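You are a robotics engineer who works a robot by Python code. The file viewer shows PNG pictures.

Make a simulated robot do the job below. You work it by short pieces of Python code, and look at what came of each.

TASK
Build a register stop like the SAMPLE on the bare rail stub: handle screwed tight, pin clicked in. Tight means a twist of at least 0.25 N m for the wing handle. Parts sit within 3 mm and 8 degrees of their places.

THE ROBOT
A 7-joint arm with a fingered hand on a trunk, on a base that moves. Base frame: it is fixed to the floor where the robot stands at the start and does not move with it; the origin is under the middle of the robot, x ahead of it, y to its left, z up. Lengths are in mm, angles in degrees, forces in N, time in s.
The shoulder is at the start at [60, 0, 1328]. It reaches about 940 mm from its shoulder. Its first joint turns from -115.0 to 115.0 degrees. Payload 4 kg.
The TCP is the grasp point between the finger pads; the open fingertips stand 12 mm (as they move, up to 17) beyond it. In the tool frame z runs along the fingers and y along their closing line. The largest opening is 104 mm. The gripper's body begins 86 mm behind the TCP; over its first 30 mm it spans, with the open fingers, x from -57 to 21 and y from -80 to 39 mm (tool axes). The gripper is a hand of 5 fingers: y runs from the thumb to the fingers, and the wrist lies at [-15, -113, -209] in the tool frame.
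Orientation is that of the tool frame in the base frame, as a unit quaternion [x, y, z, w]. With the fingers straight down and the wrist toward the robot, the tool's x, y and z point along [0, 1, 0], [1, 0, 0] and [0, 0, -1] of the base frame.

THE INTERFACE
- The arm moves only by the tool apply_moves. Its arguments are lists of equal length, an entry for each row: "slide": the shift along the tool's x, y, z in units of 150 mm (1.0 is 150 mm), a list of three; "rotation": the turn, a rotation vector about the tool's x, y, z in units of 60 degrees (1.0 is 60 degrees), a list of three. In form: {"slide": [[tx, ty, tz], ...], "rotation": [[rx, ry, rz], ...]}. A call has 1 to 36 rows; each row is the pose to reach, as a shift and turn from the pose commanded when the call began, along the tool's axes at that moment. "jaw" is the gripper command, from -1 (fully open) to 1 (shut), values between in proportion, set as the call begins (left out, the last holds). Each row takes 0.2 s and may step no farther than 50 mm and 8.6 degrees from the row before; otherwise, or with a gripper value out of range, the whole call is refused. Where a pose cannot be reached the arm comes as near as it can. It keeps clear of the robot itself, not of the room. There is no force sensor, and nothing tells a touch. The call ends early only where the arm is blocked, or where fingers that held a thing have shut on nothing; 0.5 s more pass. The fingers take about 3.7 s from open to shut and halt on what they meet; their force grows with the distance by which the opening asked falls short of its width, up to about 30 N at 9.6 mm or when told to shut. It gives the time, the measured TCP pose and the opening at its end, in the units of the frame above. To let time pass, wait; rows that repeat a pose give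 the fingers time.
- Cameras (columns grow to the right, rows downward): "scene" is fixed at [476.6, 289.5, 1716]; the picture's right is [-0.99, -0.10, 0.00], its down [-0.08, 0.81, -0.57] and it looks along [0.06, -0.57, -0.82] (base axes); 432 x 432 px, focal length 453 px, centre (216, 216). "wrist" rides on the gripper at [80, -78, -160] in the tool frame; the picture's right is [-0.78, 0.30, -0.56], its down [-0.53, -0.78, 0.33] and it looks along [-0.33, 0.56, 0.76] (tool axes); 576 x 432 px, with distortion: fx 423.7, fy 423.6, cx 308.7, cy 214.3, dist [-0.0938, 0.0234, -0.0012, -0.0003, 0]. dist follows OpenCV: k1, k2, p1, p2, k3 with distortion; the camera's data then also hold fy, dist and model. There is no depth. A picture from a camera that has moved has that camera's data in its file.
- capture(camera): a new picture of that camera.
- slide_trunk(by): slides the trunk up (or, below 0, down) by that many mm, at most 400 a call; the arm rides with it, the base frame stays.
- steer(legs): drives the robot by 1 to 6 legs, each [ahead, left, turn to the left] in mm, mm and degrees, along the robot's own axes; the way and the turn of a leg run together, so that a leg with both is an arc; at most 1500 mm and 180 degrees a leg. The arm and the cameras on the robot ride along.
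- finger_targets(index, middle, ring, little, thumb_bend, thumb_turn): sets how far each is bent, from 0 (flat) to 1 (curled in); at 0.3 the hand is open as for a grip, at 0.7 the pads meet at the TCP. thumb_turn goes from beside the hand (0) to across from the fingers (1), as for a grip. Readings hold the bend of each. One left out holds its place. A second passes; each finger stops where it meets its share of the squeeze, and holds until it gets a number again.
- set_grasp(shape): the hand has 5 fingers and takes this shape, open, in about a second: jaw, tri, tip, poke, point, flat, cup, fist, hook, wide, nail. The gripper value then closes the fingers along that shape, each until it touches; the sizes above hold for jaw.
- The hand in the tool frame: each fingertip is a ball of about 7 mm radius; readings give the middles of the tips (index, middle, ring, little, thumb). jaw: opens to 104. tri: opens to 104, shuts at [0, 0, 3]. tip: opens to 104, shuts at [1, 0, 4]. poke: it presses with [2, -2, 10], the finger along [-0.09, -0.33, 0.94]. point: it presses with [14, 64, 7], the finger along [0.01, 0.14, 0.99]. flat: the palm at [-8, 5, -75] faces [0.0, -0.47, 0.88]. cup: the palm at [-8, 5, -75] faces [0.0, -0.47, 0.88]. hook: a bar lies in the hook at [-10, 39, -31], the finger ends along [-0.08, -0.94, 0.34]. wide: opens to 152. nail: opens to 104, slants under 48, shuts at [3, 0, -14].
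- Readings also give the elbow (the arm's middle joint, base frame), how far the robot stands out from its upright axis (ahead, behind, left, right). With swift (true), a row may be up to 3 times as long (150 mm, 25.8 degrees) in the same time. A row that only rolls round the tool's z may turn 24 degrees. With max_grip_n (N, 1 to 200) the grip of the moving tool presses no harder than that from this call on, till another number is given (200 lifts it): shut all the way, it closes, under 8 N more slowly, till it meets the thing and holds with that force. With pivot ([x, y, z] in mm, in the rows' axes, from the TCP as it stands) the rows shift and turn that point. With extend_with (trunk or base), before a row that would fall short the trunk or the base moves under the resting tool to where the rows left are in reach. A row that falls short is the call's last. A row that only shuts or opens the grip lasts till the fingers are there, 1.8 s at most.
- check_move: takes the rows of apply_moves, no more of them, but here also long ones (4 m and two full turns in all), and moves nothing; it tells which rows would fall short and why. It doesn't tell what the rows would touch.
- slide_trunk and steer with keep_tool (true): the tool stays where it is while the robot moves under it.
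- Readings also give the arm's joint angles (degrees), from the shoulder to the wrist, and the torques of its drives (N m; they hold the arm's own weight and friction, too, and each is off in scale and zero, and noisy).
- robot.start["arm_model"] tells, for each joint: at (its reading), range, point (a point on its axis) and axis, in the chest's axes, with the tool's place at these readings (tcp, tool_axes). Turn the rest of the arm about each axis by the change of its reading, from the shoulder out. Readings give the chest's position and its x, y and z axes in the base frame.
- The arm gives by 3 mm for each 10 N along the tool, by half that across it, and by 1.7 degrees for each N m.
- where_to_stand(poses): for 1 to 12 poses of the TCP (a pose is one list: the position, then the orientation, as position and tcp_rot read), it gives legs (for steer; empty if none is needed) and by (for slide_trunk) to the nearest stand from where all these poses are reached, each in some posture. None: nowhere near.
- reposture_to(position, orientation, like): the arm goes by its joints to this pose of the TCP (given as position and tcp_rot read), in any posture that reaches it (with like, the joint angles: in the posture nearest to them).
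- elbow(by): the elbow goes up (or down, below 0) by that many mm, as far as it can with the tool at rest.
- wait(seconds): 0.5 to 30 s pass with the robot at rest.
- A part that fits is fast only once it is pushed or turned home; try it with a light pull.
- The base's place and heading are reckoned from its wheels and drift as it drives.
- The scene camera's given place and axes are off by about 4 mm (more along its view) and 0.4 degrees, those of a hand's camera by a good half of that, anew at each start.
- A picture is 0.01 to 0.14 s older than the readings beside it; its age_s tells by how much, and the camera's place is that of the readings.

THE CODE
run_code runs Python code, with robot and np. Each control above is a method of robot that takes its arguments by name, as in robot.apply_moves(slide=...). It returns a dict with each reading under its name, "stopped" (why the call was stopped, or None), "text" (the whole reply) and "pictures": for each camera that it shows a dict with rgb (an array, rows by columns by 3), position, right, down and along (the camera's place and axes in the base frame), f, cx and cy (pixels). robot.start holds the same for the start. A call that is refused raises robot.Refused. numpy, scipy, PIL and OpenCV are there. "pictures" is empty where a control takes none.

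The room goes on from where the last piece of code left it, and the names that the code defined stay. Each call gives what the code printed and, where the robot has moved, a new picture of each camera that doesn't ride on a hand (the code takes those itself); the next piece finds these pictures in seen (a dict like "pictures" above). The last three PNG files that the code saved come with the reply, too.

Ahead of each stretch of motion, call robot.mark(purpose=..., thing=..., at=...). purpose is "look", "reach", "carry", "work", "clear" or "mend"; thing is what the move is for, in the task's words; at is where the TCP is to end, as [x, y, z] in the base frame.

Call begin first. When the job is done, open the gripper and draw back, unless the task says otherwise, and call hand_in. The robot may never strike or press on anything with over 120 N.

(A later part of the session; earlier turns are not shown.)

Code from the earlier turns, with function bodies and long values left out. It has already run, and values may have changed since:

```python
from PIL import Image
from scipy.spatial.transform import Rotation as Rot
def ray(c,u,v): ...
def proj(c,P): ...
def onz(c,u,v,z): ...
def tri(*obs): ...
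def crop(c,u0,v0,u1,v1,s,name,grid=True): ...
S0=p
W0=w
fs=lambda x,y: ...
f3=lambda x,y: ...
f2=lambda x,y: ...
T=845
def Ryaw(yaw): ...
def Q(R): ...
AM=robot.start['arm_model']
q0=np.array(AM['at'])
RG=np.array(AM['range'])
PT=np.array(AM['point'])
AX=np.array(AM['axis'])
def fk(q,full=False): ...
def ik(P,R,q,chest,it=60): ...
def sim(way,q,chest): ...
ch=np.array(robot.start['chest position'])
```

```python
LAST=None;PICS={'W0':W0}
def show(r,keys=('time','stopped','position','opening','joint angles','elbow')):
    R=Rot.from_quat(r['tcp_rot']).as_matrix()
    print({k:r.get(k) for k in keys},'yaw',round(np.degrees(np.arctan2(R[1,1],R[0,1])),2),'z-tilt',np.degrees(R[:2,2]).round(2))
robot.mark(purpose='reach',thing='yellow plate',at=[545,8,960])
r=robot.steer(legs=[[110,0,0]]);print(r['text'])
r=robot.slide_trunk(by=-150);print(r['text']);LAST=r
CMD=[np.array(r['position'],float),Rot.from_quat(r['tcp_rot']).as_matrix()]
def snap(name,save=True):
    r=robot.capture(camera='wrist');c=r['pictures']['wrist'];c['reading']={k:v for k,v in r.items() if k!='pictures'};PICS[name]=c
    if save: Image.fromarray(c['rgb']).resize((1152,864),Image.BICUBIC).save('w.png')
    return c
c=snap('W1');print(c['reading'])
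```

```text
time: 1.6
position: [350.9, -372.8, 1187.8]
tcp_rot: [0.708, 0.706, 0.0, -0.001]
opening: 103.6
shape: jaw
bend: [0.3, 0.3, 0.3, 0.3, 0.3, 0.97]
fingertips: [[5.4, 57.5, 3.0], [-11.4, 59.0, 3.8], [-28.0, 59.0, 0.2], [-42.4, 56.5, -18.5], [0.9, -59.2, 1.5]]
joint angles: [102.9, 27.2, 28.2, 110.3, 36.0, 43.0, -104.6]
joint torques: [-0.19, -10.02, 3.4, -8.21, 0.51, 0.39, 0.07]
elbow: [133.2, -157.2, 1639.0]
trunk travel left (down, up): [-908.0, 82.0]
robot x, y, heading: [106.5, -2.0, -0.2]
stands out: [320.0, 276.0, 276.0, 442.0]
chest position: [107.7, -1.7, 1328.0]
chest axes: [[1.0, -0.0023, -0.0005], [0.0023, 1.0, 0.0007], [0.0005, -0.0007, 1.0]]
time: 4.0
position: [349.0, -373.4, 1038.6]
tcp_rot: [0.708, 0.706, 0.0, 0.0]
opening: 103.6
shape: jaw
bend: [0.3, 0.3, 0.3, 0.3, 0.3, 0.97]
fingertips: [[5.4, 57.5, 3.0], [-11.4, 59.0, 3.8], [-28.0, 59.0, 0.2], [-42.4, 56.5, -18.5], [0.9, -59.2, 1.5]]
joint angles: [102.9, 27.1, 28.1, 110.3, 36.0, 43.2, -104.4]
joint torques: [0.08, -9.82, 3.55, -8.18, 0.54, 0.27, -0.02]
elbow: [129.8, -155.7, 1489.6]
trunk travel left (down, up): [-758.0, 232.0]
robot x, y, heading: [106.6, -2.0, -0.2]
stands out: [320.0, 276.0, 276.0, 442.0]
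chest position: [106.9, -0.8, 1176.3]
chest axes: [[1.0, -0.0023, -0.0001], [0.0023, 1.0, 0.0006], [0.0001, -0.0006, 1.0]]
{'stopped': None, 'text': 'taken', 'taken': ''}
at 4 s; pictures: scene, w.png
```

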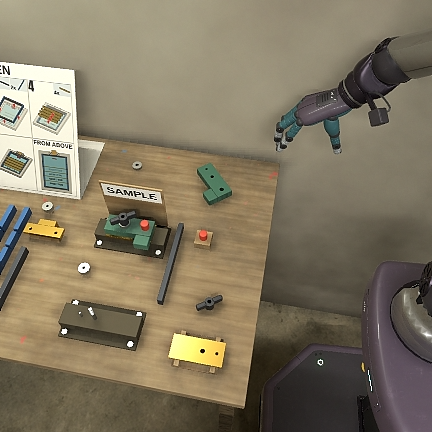

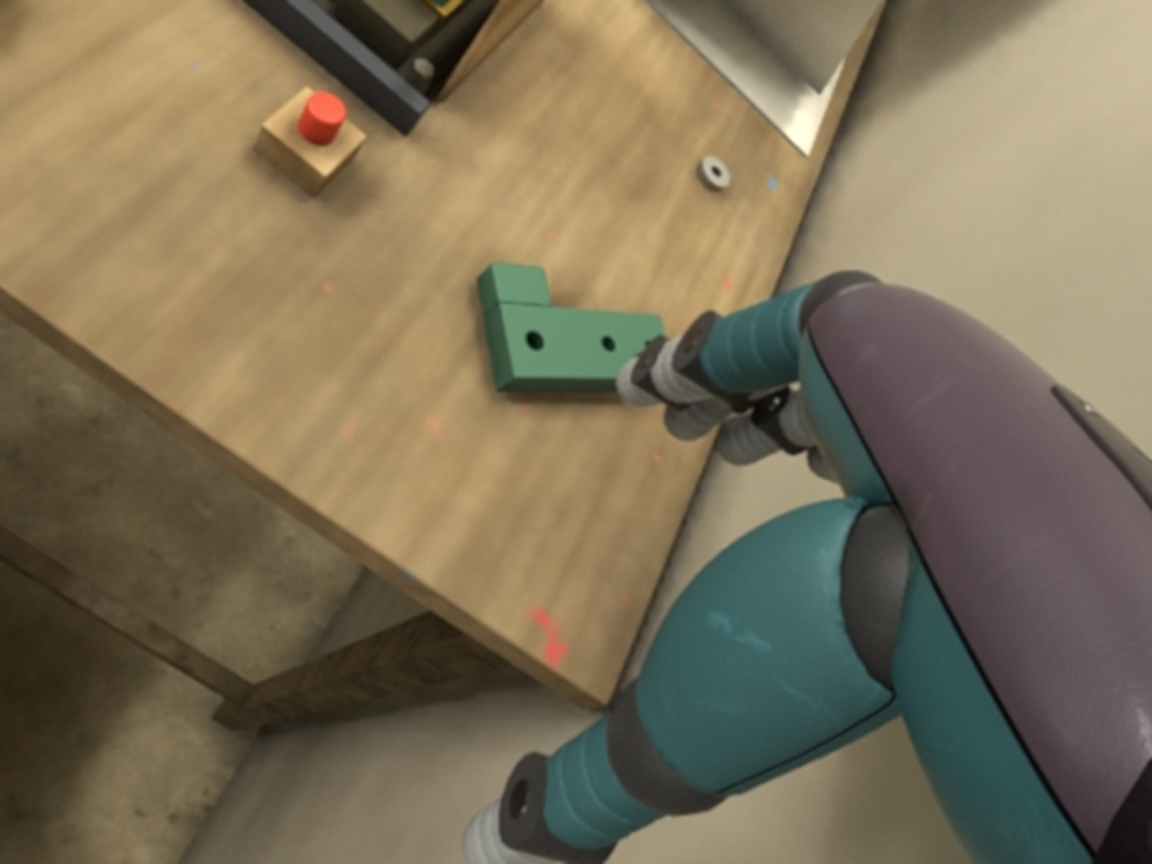

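```python
from scipy.interpolate import CubicSpline, PchipInterpolator
def yawof(R): return np.degrees(np.arctan2(R[1,1],R[0,1]))
YAW=[yawof(CMD[1])]
def plan(way,step=40,rstep=8.0,ease=True):
    # way: list of (P,yaw[,tiltR in tool frame]); smooth path from CMD
    R0=Ryaw(YAW[0]).T@CMD[1]
    K=[np.r_[CMD[0],YAW[0],np.degrees(Rot.from_matrix(R0).as_rotvec())]]
    for w_ in way:
        K.append(np.r_[np.array(w_[0],float),w_[1],w_[2] if len(w_)>2 else np.zeros(3)])
    K=np.array(K)
    cost=lambda D:np.maximum(np.maximum(np.linalg.norm(D[:,:3],axis=1)/step,np.linalg.norm(D[:,3:],axis=1)/rstep),1e-6)
    t=np.r_[0,np.cumsum(cost(np.diff(K,axis=0)))]
    f=PchipInterpolator(t,K);tt=np.linspace(0,t[-1],600);D=f(tt)
    s=np.r_[0,np.cumsum(cost(np.diff(D,axis=0)))]
    n=max(1,int(np.ceil(s[-1]-1e-6)))
    wts=np.r_[0.5,np.ones(n-1),0.5] if (ease and n>=3) else np.ones(n)
    ss=np.cumsum(wts)/wts.sum()*s[-1]
    X=f(np.interp(ss,s,tt))
    return [(x[:3],Ryaw(x[3])@Rot.from_rotvec(np.radians(x[4:])).as_matrix(),x[3]) for x in X]
def rows(poses):
    sl=[(CMD[1].T@(P-CMD[0])/150).tolist() for P,R,_ in poses]
    ro=[];prev=np.zeros(3)
    for P,R,_ in poses:
        v=Rot.from_matrix(CMD[1].T@R).as_rotvec();a=np.linalg.norm(v)
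        if a>1e-6:
            v2=v-v/a*2*np.pi
            if np.linalg.norm(v2-prev)<np.linalg.norm(v-prev):v=v2
        prev=v;ro.append((np.degrees(v)/60).tolist())
    return sl,ro
def go(way,step=40,rstep=8.0,hold=0,quiet=False,**kw):
    global LAST
    ps=plan(way,step,rstep);ps+= [ps[-1]]*hold
    while ps:
        a,ps=ps[:36],ps[36:]
        sl,ro=rows(a)
        r=robot.apply_moves(slide=sl,rotation=ro,**kw);LAST=r
        if r['stopped']:
            print('STOPPED',r['text'])
            CMD[0]=np.array(r['position'],float);CMD[1]=Rot.from_quat(r['tcp_rot']).as_matrix()
            y=yawof(CMD[1]);YAW[0]=y+360*round(((YAW[0]+a[-1][2])/2-y)/360);break
        CMD[0],CMD[1],YAW[0]=a[-1]
    if not quiet: show(r);print('  meas-cmd',np.array(r['position'])-CMD[0],'tq',r['joint torques'])
    return r
def chk(way):
    ps=plan(way,step=120,rstep=25,ease=False);sl,ro=rows(ps)
    print(len(ps),robot.check_move(slide=sl,rotation=ro)['text'])
R_=Rot.from_quat(LAST['tcp_rot']).as_matrix();c=PICS['W1']
CAMT=R_.T@(c['position']-np.array(LAST['position']));CAMR=R_.T@np.stack([c['right'],c['down'],c['along']],1);print(CAMT,CAMR)
def vcam(P,yaw):
    R=Ryaw(yaw);M=R@CAMR
    return dict(W0,position=np.array(P)+R@CAMT,right=M[:,0],down=M[:,1],along=M[:,2])
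pts={'stud':(748,-30,925),'dowel':(776,-33,875),'wing':(527,-88,872),'plate':(542,8,865),'pin':(558,-240,885),'samp':(728,-235,930)}
for P,y in [((450,-190,1000),35),((480,-130,990),50),((510,-70,970),65),((542,8,930),85)]:
    print(P,y,{k:proj(vcam(P,y),v)[0].round(0).tolist() for k,v in pts.items()})
chk([((480,-130,990),50),((542,8,930),85),((542,8,865),85),((600,0,980),0),((737,-30,980),-95),((737,-30,880),-95)])
```

```text
[  79.98  -76.43 -161.  ] [[-0.78 -0.53 -0.33]
 [ 0.3  -0.78  0.56]
 [-0.56  0.33  0.76]]
(450, -190, 1000) 35 {'stud': [386.0, 50.0], 'dowel': [372.0, 76.0], 'wing': [221.0, 171.0], 'plate': [183.0, 73.0], 'pin': [343.0, 316.0], 'samp': [474.0, 223.0]}
(480, -130, 990) 50 {'stud': [447.0, 156.0], 'dowel': [428.0, 178.0], 'wing': [248.0, 258.0], 'plate': [233.0, 147.0], 'pin': [347.0, 448.0], 'samp': [514.0, 363.0]}
(510, -70, 970) 65 {'stud': [494.0, 273.0], 'dowel': [467.0, 290.0], 'wing': [239.0, 353.0], 'plate': [253.0, 220.0], 'pin': [304.0, 623.0], 'samp': [537.0, 547.0]}
(542, 8, 930) 85 {'stud': [540.0, 474.0], 'dowel': [497.0, 478.0], 'wing': [150.0, 500.0], 'plate': [237.0, 317.0], 'pin': [-164.0, 1893.0], 'samp': [669.0, 1532.0]}
13 every row is in reach
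fingertips at the last pose, as now bent (base frame): [[738.0, -87.0, 877.0], [721.0, -87.0, 876.0], [705.0, -85.0, 880.0], [690.0, -82.0, 899.0], [743.0, 30.0, 878.0]]
at 4 s; pictures: scene
```

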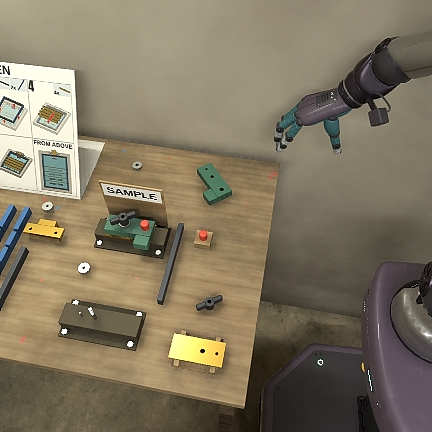

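```python
def snap(name,save=True):
    r=robot.capture(camera='wrist');c=r['pictures']['wrist'];c['last']={k:v for k,v in LAST.items() if k!='pictures'};c['cmd']=(CMD[0].copy(),CMD[1].copy());PICS[name]=c
    if save: Image.fromarray(c['rgb']).resize((1152,864),Image.BICUBIC).save('w.png')
    return c
robot.mark(purpose='reach',thing='yellow plate',at=[542,8,865])
r=go([((460,-165,990),32)])
print(r['pictures'].keys())
c=snap('W2')
R_=Rot.from_quat(LAST['tcp_rot']).as_matrix()
print(R_.T@(c['position']-np.array(LAST['position'])),CMD[1].T@(c['position']-CMD[0]))
```

```text
{'time': 6.2, 'stopped': None, 'position': [462.8, -164.1, 993.0], 'opening': 103.6, 'joint angles': [80.3, 26.2, 35.8, 126.5, 42.7, 32.2, -117.0], 'elbow': [193.1, -154.9, 1491.8]} yaw 31.85 z-tilt [-0.06 -0.1 ]
  meas-cmd [2.8 0.9 3. ] tq [0.1, -8.39, 3.7, -5.88, 0.46, 0.55, 0.0]
dict_keys([])
[  79.51  -78.88 -159.94] [  79.15  -75.53 -163.  ]
at 6 s; pictures: scene, w.png
```

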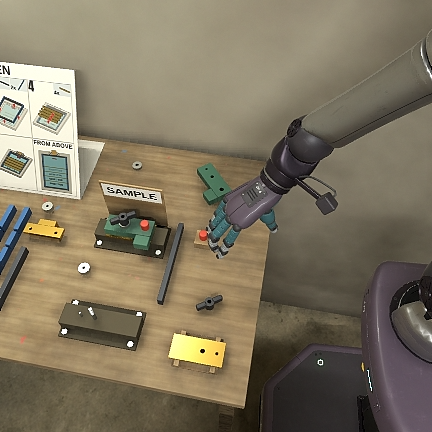

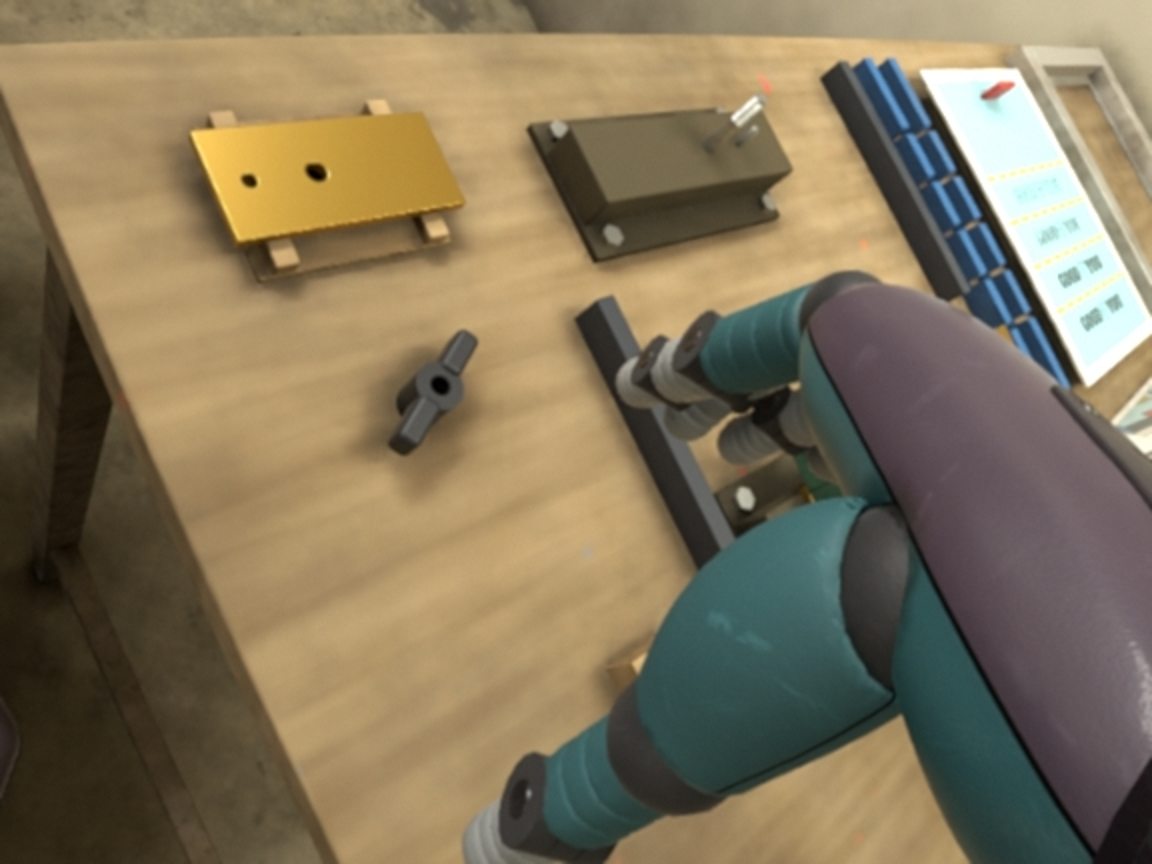

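```python
for i in range(4):
    cc=robot.capture(camera='wrist')['pictures']['wrist'];print(cc['position'],cc['right'],cc['along'])
print(c['position'])
W2=PICS['W2'];W1=PICS['W1']
fa=crop(W2,80,30,260,160,8,'a.png')
fb=crop(W2,255,30,405,140,10,'b.png')
fc=crop(W2,175,150,265,245,12,'c.png')
```

```text
[ 354.  -137.9 1153. ] [ 0.66 -0.5   0.56] [ 0.65  0.01 -0.76]
[ 354.  -137.9 1153. ] [ 0.66 -0.5   0.56] [ 0.65  0.01 -0.76]
[ 354.  -137.9 1153. ] [ 0.66 -0.5   0.56] [ 0.65  0.01 -0.76]
[ 354.  -137.9 1153. ] [ 0.66 -0.5   0.56] [ 0.65  0.01 -0.76]
[ 354.  -137.9 1153. ]
at 6 s; pictures: a.png, b.png, c.png
```

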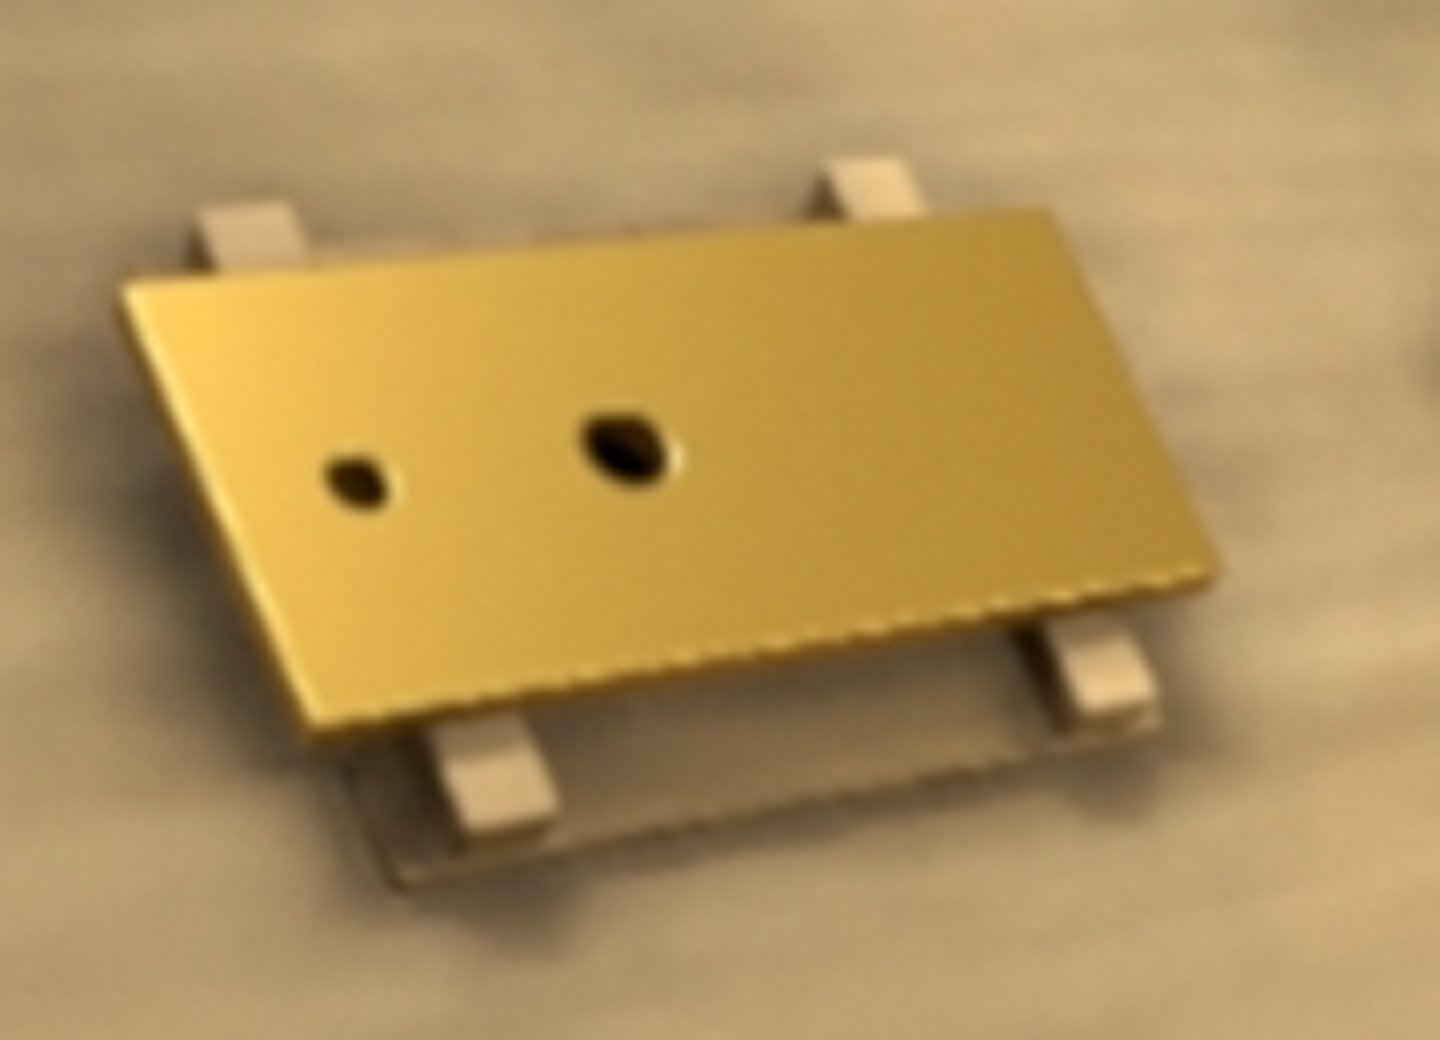

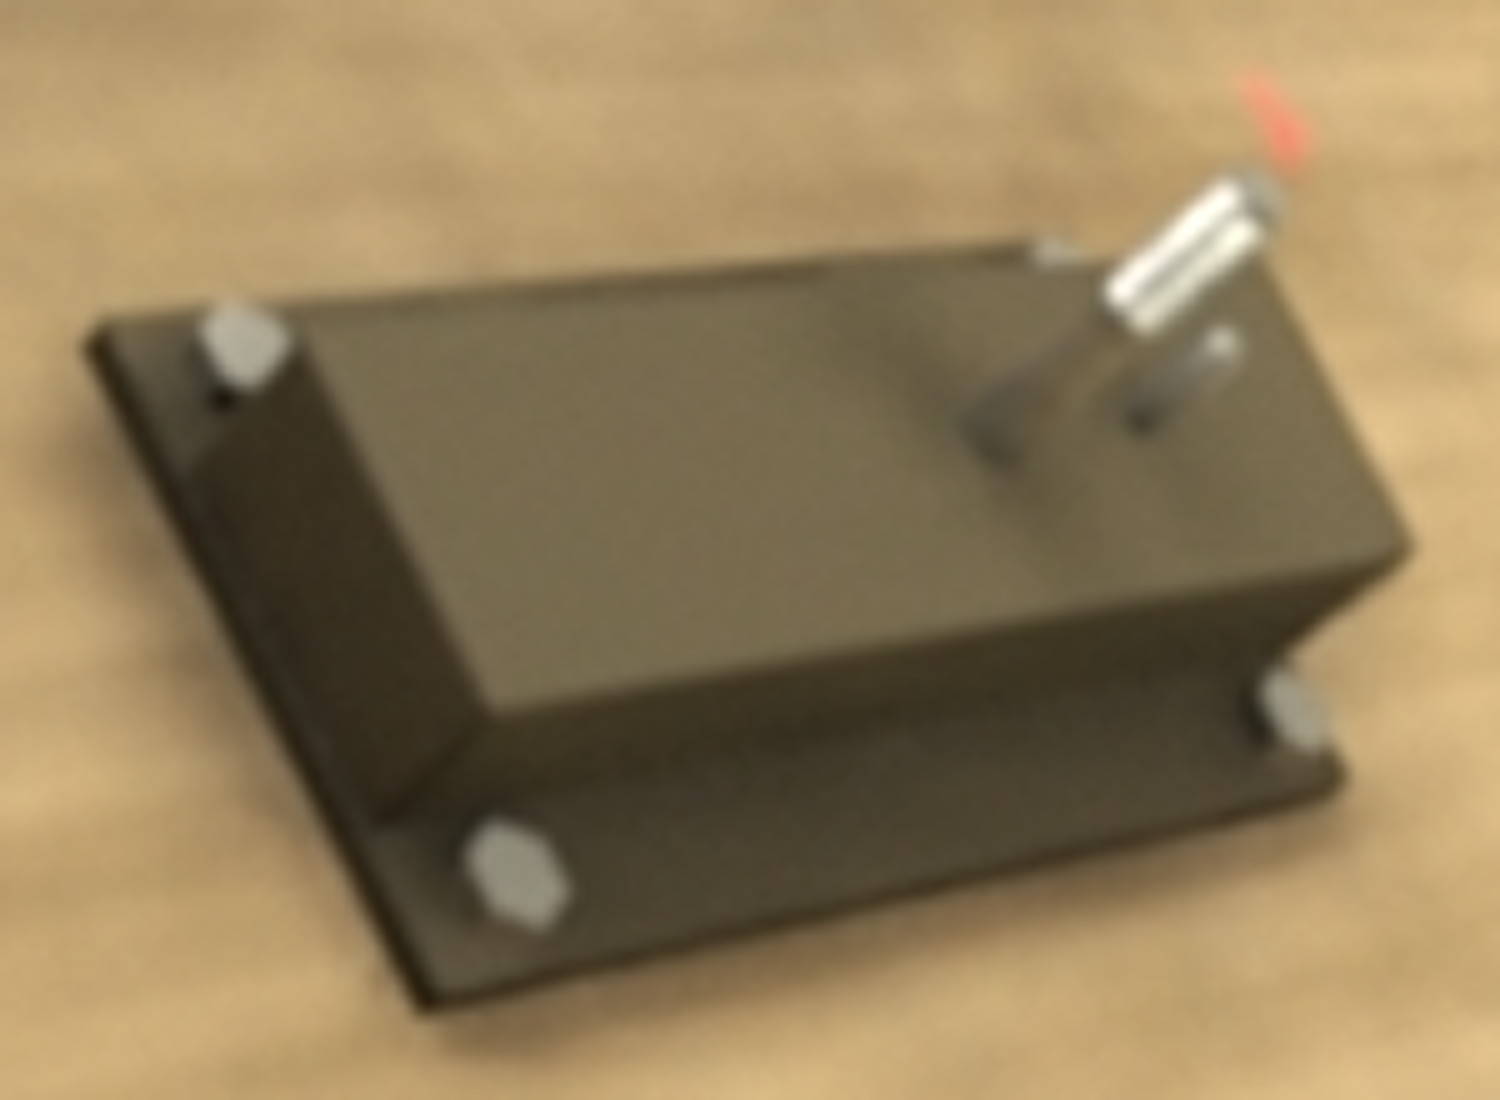

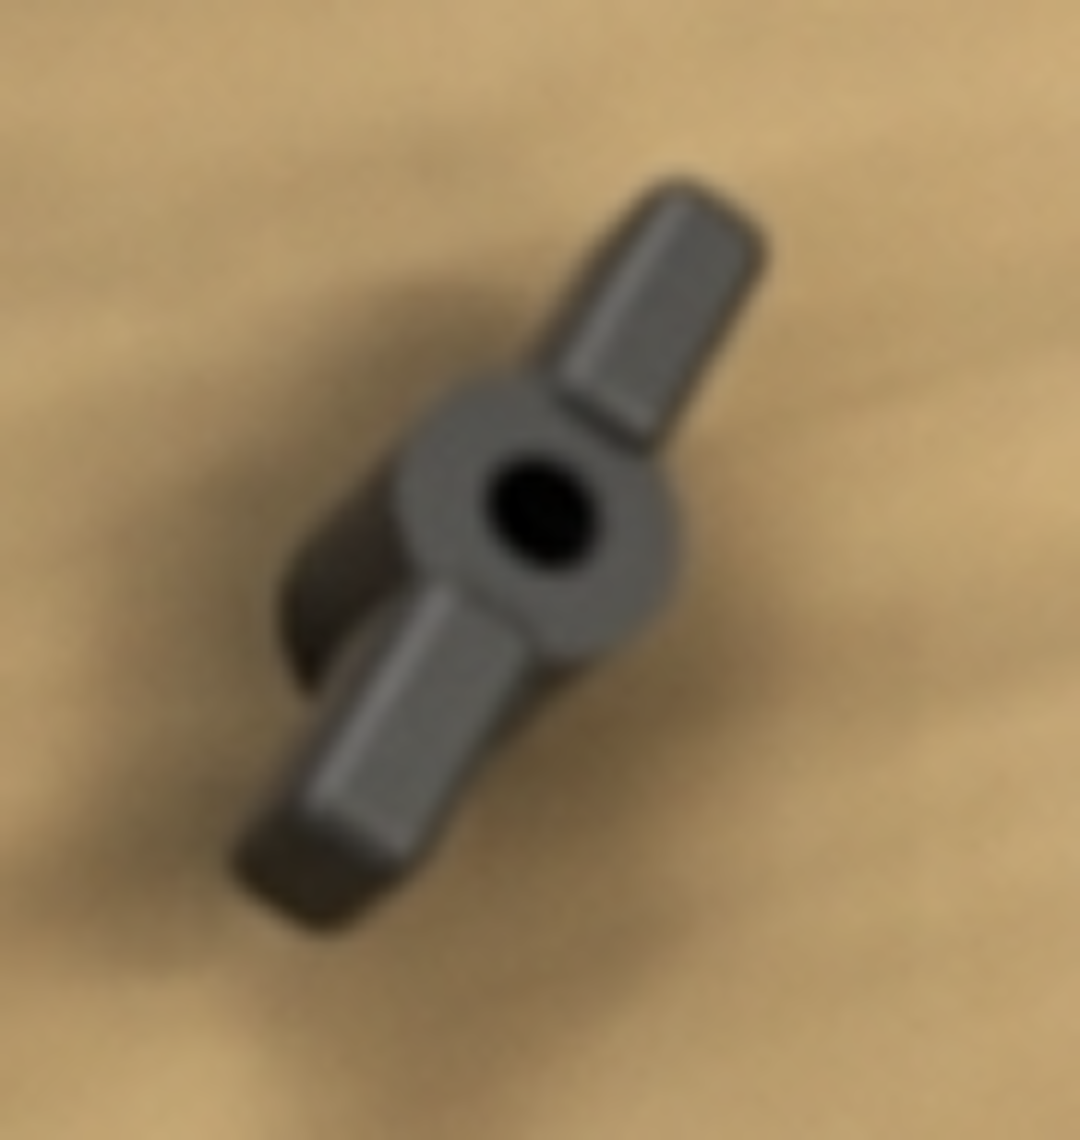

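```python
from scipy.optimize import least_squares
PICS['S0']=S0
OBS={}
def ob(pic,f,**kw):
    for k,v in kw.items(): OBS[(pic,k)]=f(*v)
ob('S0',fs,gs=(1059,114),gm=(1093,159),gb=(1150,236),wash=(642,90),pin=(1039,497),wing=(1076,908),spin=(687,437),b1=(272,912),b2=(654,985),b3=(601,1163),b4=(205,1087),p1=(866,1100),p2=(1176,1160),p3=(1150,1303),p4=(830,1241),pb=(1035,1206),ps=(1120,1221),r1=(222,917),r2=(675,995),r3=(635,1122),stud=(360,950),dow=(299,976),sb3=(768,612))
ob('S0',f3,blue=(372,454),red2=(69,1019),red3=(125,841),red4=(506,473))
ob('W0',f2,gs=(572,325),gm=(541,323),gb=(486,320),wash=(636,194),pin=(338,158),wing=(96,48),spin=(427,20),blue=(686,203),red4=(641,281),sb3=(342,66))
ob('W1',f2,gm=(608,343),gb=(534,340),wash=(715,171),pin=(326,108),blue=(773,184),red4=(727,284))
ob('W2',fa,p3=(122,287),p4=(1052,205),p1=(1222,565),p2=(312,724),pb=(627,450),ps=(358,482))
ob('W2',fb,b3=(243,345),b2=(516,873),b1=(1293,710),r2=(490,710),r1=(1412,545),r3=(303,328),stud=(1252,197),dow=(1222,343),red2=(1277,120))
ob('W2',fc,wing=(542,513))
ob('W2',f2,red3=(865,245),sb3=(744,497))
CAL={}
def corr(c,m,d):
    M=np.stack([c['right'],c['down'],c['along']],1);U,_,V=np.linalg.svd(M);M=U@V
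    pos=c['position']+M@m[:3]+d[:3];M=Rot.from_rotvec(np.radians(d[3:])).as_matrix()@M@Rot.from_rotvec(np.radians(m[3:])).as_matrix()
    return dict(c,position=pos,right=M[:,0],down=M[:,1],along=M[:,2])
def BA(verbose=True):
    pics=sorted({p for p,_ in OBS});names=sorted({k for _,k in OBS if sum((p,k) in OBS for p in pics)>1})
    X0=np.array([tri(*[(PICS[p],*OBS[p,k]) for p in pics if (p,k) in OBS])[0] for k in names])
    def un(x): return x[:6],x[6:6+6*len(pics)].reshape(-1,6),x[6+6*len(pics):].reshape(-1,3)
    def res(x,det=False):
        m,D,X=un(x);out=[m/np.r_[2,2,2.5,.25,.25,.25]];dd={}
        for p,d in zip(pics,D):
            sg=np.r_[5,5,5,.5,.5,.5] if p[0]=='S' else np.r_[3,3,1,.12,.12,.3] if p=='W0' else np.r_[.7,.7,.7,.1,.1,.1]
            out.append(d/sg);cc=corr(PICS[p],m*(p[0]!='S'),d);CAL[p]=cc
            idx=[i for i,k in enumerate(names) if (p,k) in OBS]
            if not idx: continue
            e=proj(cc,X[idx])-np.array([OBS[p,names[i]] for i in idx]);out.append(e.ravel()/.4)
            for i,ee in zip(idx,e): dd[p,names[i]]=ee
        return dd if det else np.concatenate(out)
    s=least_squares(res,np.r_[np.zeros(6+6*len(pics)),X0.ravel()],loss='soft_l1',f_scale=2)
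    m,D,X=un(s.x);dd=res(s.x,True)
    global MOUNT,PX;MOUNT=m;PX=dict(zip(names,X))
    sd=np.sqrt(np.diag(np.linalg.inv(s.jac.T@s.jac)))
    if verbose:
        print('mount',m,'sd',sd[:6])
        for p,d in zip(pics,D):print(p,d)
        for k,x,e in zip(names,X,un(sd)[2]):print(k,x,e)
        print('big',{k:v.round(1).tolist() for k,v in dd.items() if np.linalg.norm(v)>0.9})
BA()
```

```text
mount [ 1.02  0.79  0.59 -0.14 -0.08 -0.03] sd [1.89 1.76 2.32 0.22 0.2  0.19]
S0 [-3.69  5.03 -0.01 -0.06 -0.05 -0.12]
W0 [ 2.59 -0.   -0.12 -0.01 -0.05  0.02]
W1 [-0.23  0.01 -0.24  0.02  0.07  0.01]
W2 [ 0.17 -0.1   0.3  -0.01 -0.01 -0.02]
b1 [798.74 -62.63 858.7 ] [4.47 2.87 4.1 ]
b2 [664.63 -50.67 859.33] [3.65 2.51 3.9 ]
b3 [669.27  11.17 859.48] [3.65 2.65 3.87]
blue [ 796.42 -497.79  845.72] [5.03 3.96 4.89]
dow [771.76 -28.96 892.82] [4.18 2.79 3.78]
gb [ 529.73 -380.82  866.81] [3.3  2.73 4.33]
gm [ 556.33 -417.7   867.27] [3.5  2.97 4.4 ]
gs [ 572.63 -440.15  867.04] [3.62 3.14 4.53]
p1 [587.33 -16.34 865.78] [3.2  2.4  3.79]
p2 [485.6   -7.07 864.24] [2.7  2.26 3.83]
p3 [489.34  39.43 865.56] [2.72 2.42 3.76]
p4 [591.75  30.03 866.03] [3.22 2.54 3.76]
pb [528.91  12.35 864.98] [2.9  2.38 3.78]
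pin [ 556.43 -239.99  885.12] [3.12 2.27 3.78]
ps [501.09  14.89 865.43] [2.77 2.35 3.78]
r1 [808.72 -53.17 877.84] [4.46 2.88 3.96]
r2 [652.92 -40.37 878.29] [3.54 2.48 3.73]
r3 [657.84   2.33 877.86] [3.55 2.58 3.73]
red2 [883.89  19.68 848.18] [5.05 3.23 4.36]
red3 [ 889.65 -111.21  847.51] [5.16 3.15 4.39]
red4 [ 676.23 -486.39  846.15] [4.32 3.63 4.77]
sb3 [ 652.51 -197.43  858.28] [3.64 2.51 3.93]
spin [ 680.36 -230.8   919.13] [3.68 2.6  3.77]
stud [743.93 -26.98 922.21] [3.94 2.69 3.55]
wash [ 750.3  -446.26  854.44] [4.6  3.53 4.62]
wing [526.6  -87.93 870.77] [2.95 2.14 3.84]
big {}
at 6 s; pictures: none, as the robot has not moved
```

```python
for a in [(470,832),(556,815),(1086,710),(1155,697),(197,210),(828,163)]: print(onz(CAL['W2'],*fa(*a),861.5))
r=robot.set_grasp(shape='tri');LAST=r;print(r['fingertips'],r['bend'],r['position'])
def jw(o): return float(np.clip(1-2*o/104,-1,1))
r=go([((520,-30,950),72),((536,10,915),85)],jaw=jw(64))
print(r['fingertips'],r['bend'])
c=snap('W3')
```

```text
[495.55 -20.33 861.5 ]
[504.25 -21.11 861.5 ]
[564.7  -26.31 861.5 ]
[573.54 -27.11 861.5 ]
[501.96  48.74 861.5 ]
[571.05  42.4  861.5 ]
[[8.9, 57.9, 2.8], [-9.2, 58.7, 3.9], [-25.0, -7.0, -53.1], [-37.0, -8.8, -57.2], [0.9, -59.2, 1.5]] [0.31, 0.3, 0.93, 0.93, 0.3, 0.97] [462.7, -164.2, 993.0]
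{'time': 9.4, 'stopped': None, 'position': [539.6, 9.9, 913.4], 'opening': 63.7, 'joint angles': [44.3, 48.7, 35.4, 111.7, 17.9, 35.5, -117.8], 'elbow': [354.0, -183.4, 1410.9]} yaw 84.96 z-tilt [0.01 0.11]
  meas-cmd [ 3.6 -0.1 -1.6] tq [-0.58, -11.36, 5.24, -4.73, 0.39, 0.54, 0.06]
[[9.1, 38.8, 3.6], [-8.9, 40.0, 3.4], [-25.8, -6.6, -54.6], [-37.1, -8.6, -62.4], [-0.1, -40.2, 3.0]] [0.46, 0.46, 0.95, 0.96, 0.45, 0.99]
at 9 s; pictures: scene, w.png
```

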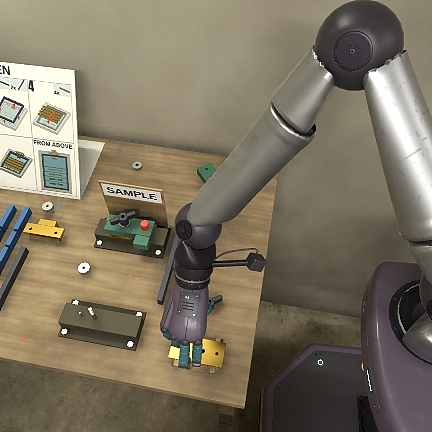

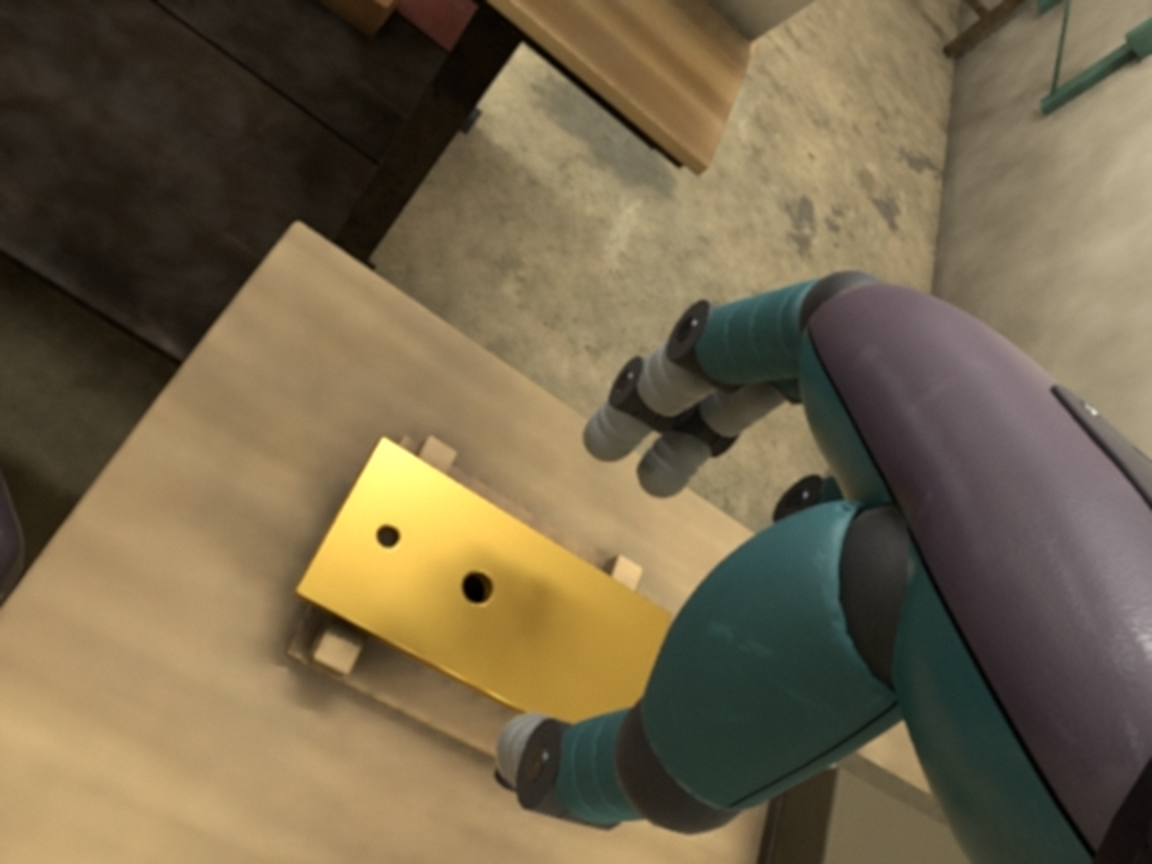

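```python
W3=PICS['W3']
fa=crop(W3,135,205,335,385,7,'a.png')
fb=crop(W3,235,170,375,410,5,'b.png')
def tcp_from_cam(c):
    M=np.stack([c['right'],c['down'],c['along']],1);R=M@CAMR.T
    return c['position']-R@np.array([80,-78,-160]),R
for k in ['W1','W2','W3']:
    c=PICS[k];print(k,tcp_from_cam(c)[0],c.get('last',{}).get('position'))
print(LAST['text'])
print(robot.start['position'],tcp_from_cam(W0)[0])
```

```text
W1 [ 350.59 -373.42 1039.57] None
W2 [ 461.93 -165.22  992.69] [462.8, -164.1, 993.0]
W3 [538.94  11.16 914.64] [539.6, 9.9, 913.4]
time: 9.4
position: [539.6, 9.9, 913.4]
tcp_rot: [0.044, 0.999, 0.001, 0.0]
opening: 63.7
shape: tri
bend: [0.46, 0.46, 0.95, 0.96, 0.45, 0.99]
fingertips: [[9.1, 38.8, 3.6], [-8.9, 40.0, 3.4], [-25.8, -6.6, -54.6], [-37.1, -8.6, -62.4], [-0.1, -40.2, 3.0]]
joint angles: [44.3, 48.7, 35.4, 111.7, 17.9, 35.5, -117.8]
joint torques: [-0.58, -11.36, 5.24, -4.73, 0.39, 0.54, 0.06]
elbow: [354.0, -183.4, 1410.9]
joints allow a turn about the tool's z of: [360.0, -150.0]
trunk travel left (down, up): [-758.0, 232.0]
robot x, y, heading: [106.6, -2.0, -0.2]
stands out: [496.0, 276.0, 276.0, 276.0]
chest position: [108.7, -0.5, 1177.0]
chest axes: [[1.0, -0.0023, -0.0013], [0.0023, 1.0, 0.0001], [0.0013, -0.0001, 1.0]]
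[244.2, -373.6, 1188.1] [ 242.54 -373.66 1188.42]
at 9 s; pictures: a.png, b.png
```

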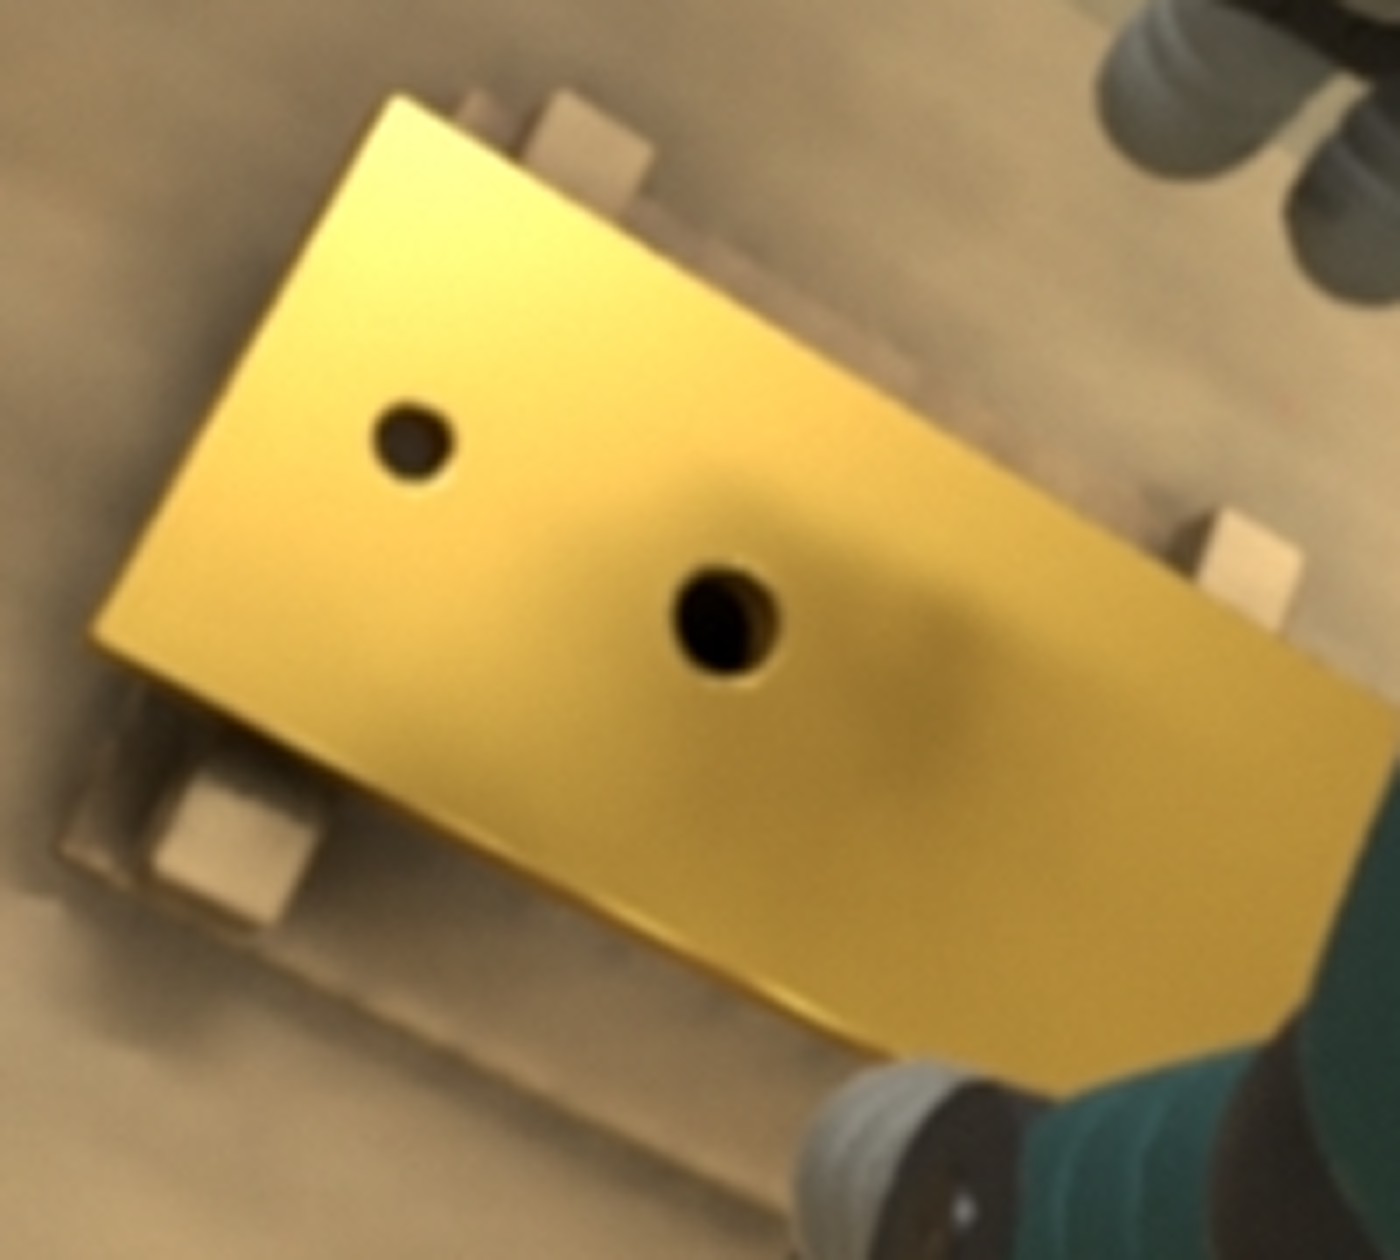

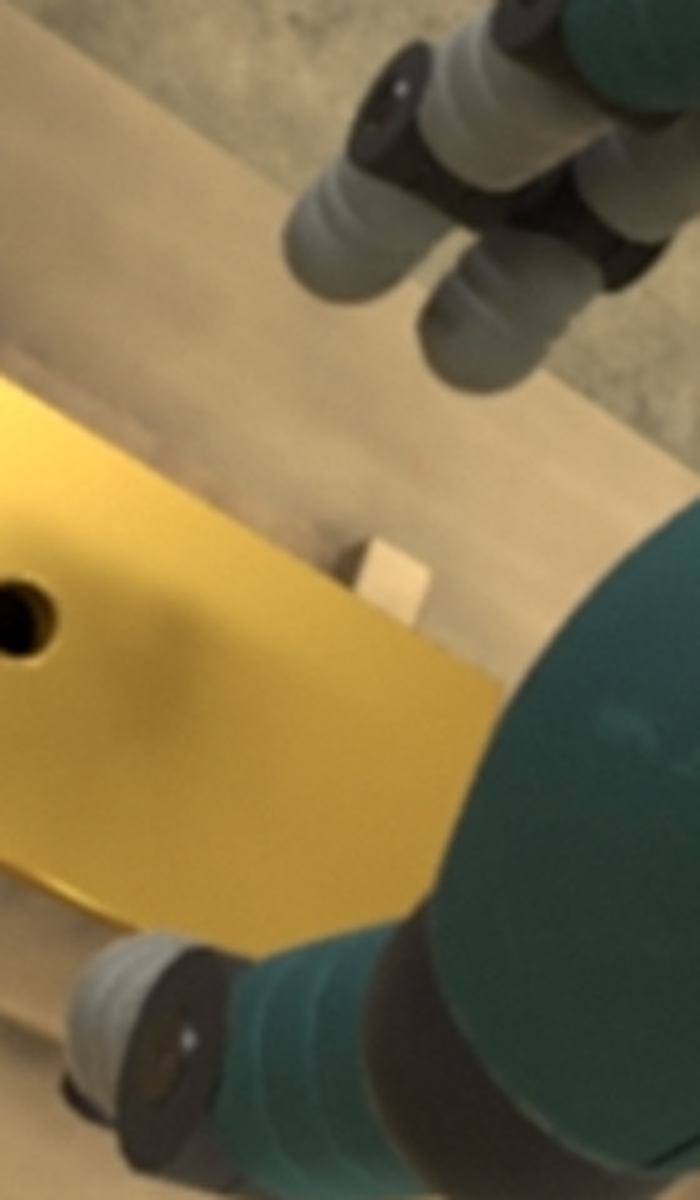

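```python
ob('W3',fa,p3=(396,90),p2=(90,632),pb=(726,621),ps=(414,441),k1=(150,862),k2=(275,925),k3=(567,88),k4=(1226,506))
fa2=lambda x,y:(80+(x+.5)/8-.5,30+(y+.5)/8-.5)
ob('W2',fa2,k1=(472,835),k2=(558,815),k3=(195,208),k4=(826,162))
ob('W3',f2,tc=(298,220));ob('S0',f3,tc=(735,1218))
BA()
Ms=[];Ts=[]
for k,rd in [('W0',robot.start),('W2',PICS['W2']['last']),('W3',PICS['W3']['last'])]:
    c=PICS[k];R_=Rot.from_quat(rd['tcp_rot']).as_matrix();Ms.append(R_.T@np.stack([c['right'],c['down'],c['along']],1));Ts.append(R_.T@(c['position']-np.array(rd['position'])))
Ms.append(CAMR);Ts.append(CAMT)
CAMR=Rot.from_matrix(Ms).mean().as_matrix();print(np.round(CAMR*1000),np.mean(Ts,0),[np.degrees(Rot.from_matrix(m@CAMR.T).as_rotvec()) for m in Ms]);CAMT=np.array([80,-78,-160.])
def toolcam(m=None):
    return corr(dict(W0,position=CAMT,right=CAMR[:,0],down=CAMR[:,1],along=CAMR[:,2]),MOUNT if m is None else m,np.zeros(6))
for m in (np.zeros(6),MOUNT):
    print(proj(toolcam(m),np.array(LAST['fingertips'])[[0,1,4]]))
print(fb(345,240),fb(480,330))
```

```text
mount [-0.4   0.43 -0.55 -0.05 -0.16 -0.03] sd [1.55 1.48 2.01 0.2  0.2  0.18]
S0 [-3.93  7.04  0.74 -0.03 -0.   -0.13]
W0 [ 2.48 -0.4  -0.28 -0.02 -0.04  0.01]
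W1 [-0.36 -0.04 -0.29  0.01  0.09  0.  ]
W2 [ 0.41  0.27  0.57  0.04 -0.05 -0.03]
W3 [-0.1  -0.33 -0.12 -0.03  0.01  0.04]
b1 [797.49 -60.03 859.44] [3.32 2.19 3.78]
b2 [663.52 -48.17 859.89] [2.54 1.75 3.53]
b3 [668.13  13.73 860.17] [2.53 1.85 3.49]
blue [ 795.   -494.78  846.25] [4.1  3.35 4.66]
dow [770.6  -26.42 893.54] [3.06 2.09 3.48]
gb [ 528.64 -378.33  867.31] [2.44 2.11 4.06]
gm [ 555.19 -415.12  867.78] [2.65 2.36 4.15]
gs [ 571.47 -437.53  867.54] [2.79 2.55 4.28]
k1 [495.54 -16.75 859.03] [1.64 1.31 3.49]
k2 [505.78 -17.   857.26] [1.71 1.33 3.52]
k3 [501.86  52.85 859.7 ] [1.76 1.82 3.74]
k4 [570.78  45.87 860.77] [3.01 2.6  5.06]
p1 [586.25 -13.85 866.27] [2.12 1.57 3.4 ]
p2 [484.27  -4.87 864.83] [1.55 1.3  3.33]
p3 [488.15  42.1  866.15] [1.59 1.49 3.29]
p4 [590.64  32.57 866.63] [2.12 1.68 3.36]
pb [527.91  14.99 865.4 ] [1.8  1.48 3.38]
pin [ 555.4  -237.63  885.49] [2.13 1.61 3.48]
ps [499.95  17.36 865.85] [1.64 1.42 3.34]
r1 [807.49 -50.59 878.58] [3.32 2.21 3.66]
r2 [651.85 -37.89 878.83] [2.45 1.72 3.39]
r3 [656.75   4.85 878.5 ] [2.46 1.79 3.37]
red2 [882.43  22.35 849.22] [3.82 2.53 3.99]
red3 [ 888.25 -108.5   848.28] [3.97 2.51 4.09]
red4 [ 674.93 -483.51  846.7 ] [3.45 3.02 4.53]
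sb3 [ 651.36 -194.96  858.71] [2.61 1.85 3.62]
spin [ 679.27 -228.33  919.49] [2.71 1.99 3.51]
stud [742.84 -24.51 922.89] [2.87 2.   3.28]
tc [440.59 101.81 848.8 ] [1.47 1.68 3.32]
wash [ 748.97 -443.42  854.94] [3.67 2.93 4.39]
wing [525.53 -85.58 871.09] [1.89 1.35 3.45]
big {}
[[-776. -535. -334.]
 [ 296. -777.  556.]
 [-557.  332.  761.]] [  79.98  -77.85 -160.72] [array([-0.02,  0.03, -0.01]), array([ 0.08, -0.01,  0.03]), array([ 0.03,  0.  , -0.03]), array([-0.09, -0.01,  0.02])]
[[305.73 217.51]
 [333.64 234.05]
 [266.37 378.45]]
[[307.71 216.27]
 [335.52 232.81]
 [268.54 376.46]]
(303.6, 217.6) (330.6, 235.6)
at 9 s; pictures: none, as the robot has not moved
```

```python
CMD[0]=CMD[0]+[2.8,0.4,0]
robot.mark(purpose='reach',thing='yellow plate',at=[537,14,866])
r=go([((537.2,13.8,895),84.9),((537.2,13.8,866),84.9)],step=20)
c=snap('W4');print(tcp_from_cam(c)[0])
fa=crop(c,175,165,375,400,6,'a.png')
```

```text
{'time': 11.6, 'stopped': None, 'position': [535.5, 15.7, 867.4], 'opening': 63.7, 'joint angles': [43.1, 56.3, 33.9, 110.7, 16.3, 29.8, -120.0], 'elbow': [378.3, -199.9, 1372.0]} yaw 84.96 z-tilt [-0.11  0.12]
  meas-cmd [-1.7  1.9  1.4] tq [0.15, -12.37, 6.37, -2.73, 0.4, 0.46, 0.02]
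[534.98  14.09 866.2 ]
at 12 s; pictures: scene, w.png, a.png
```

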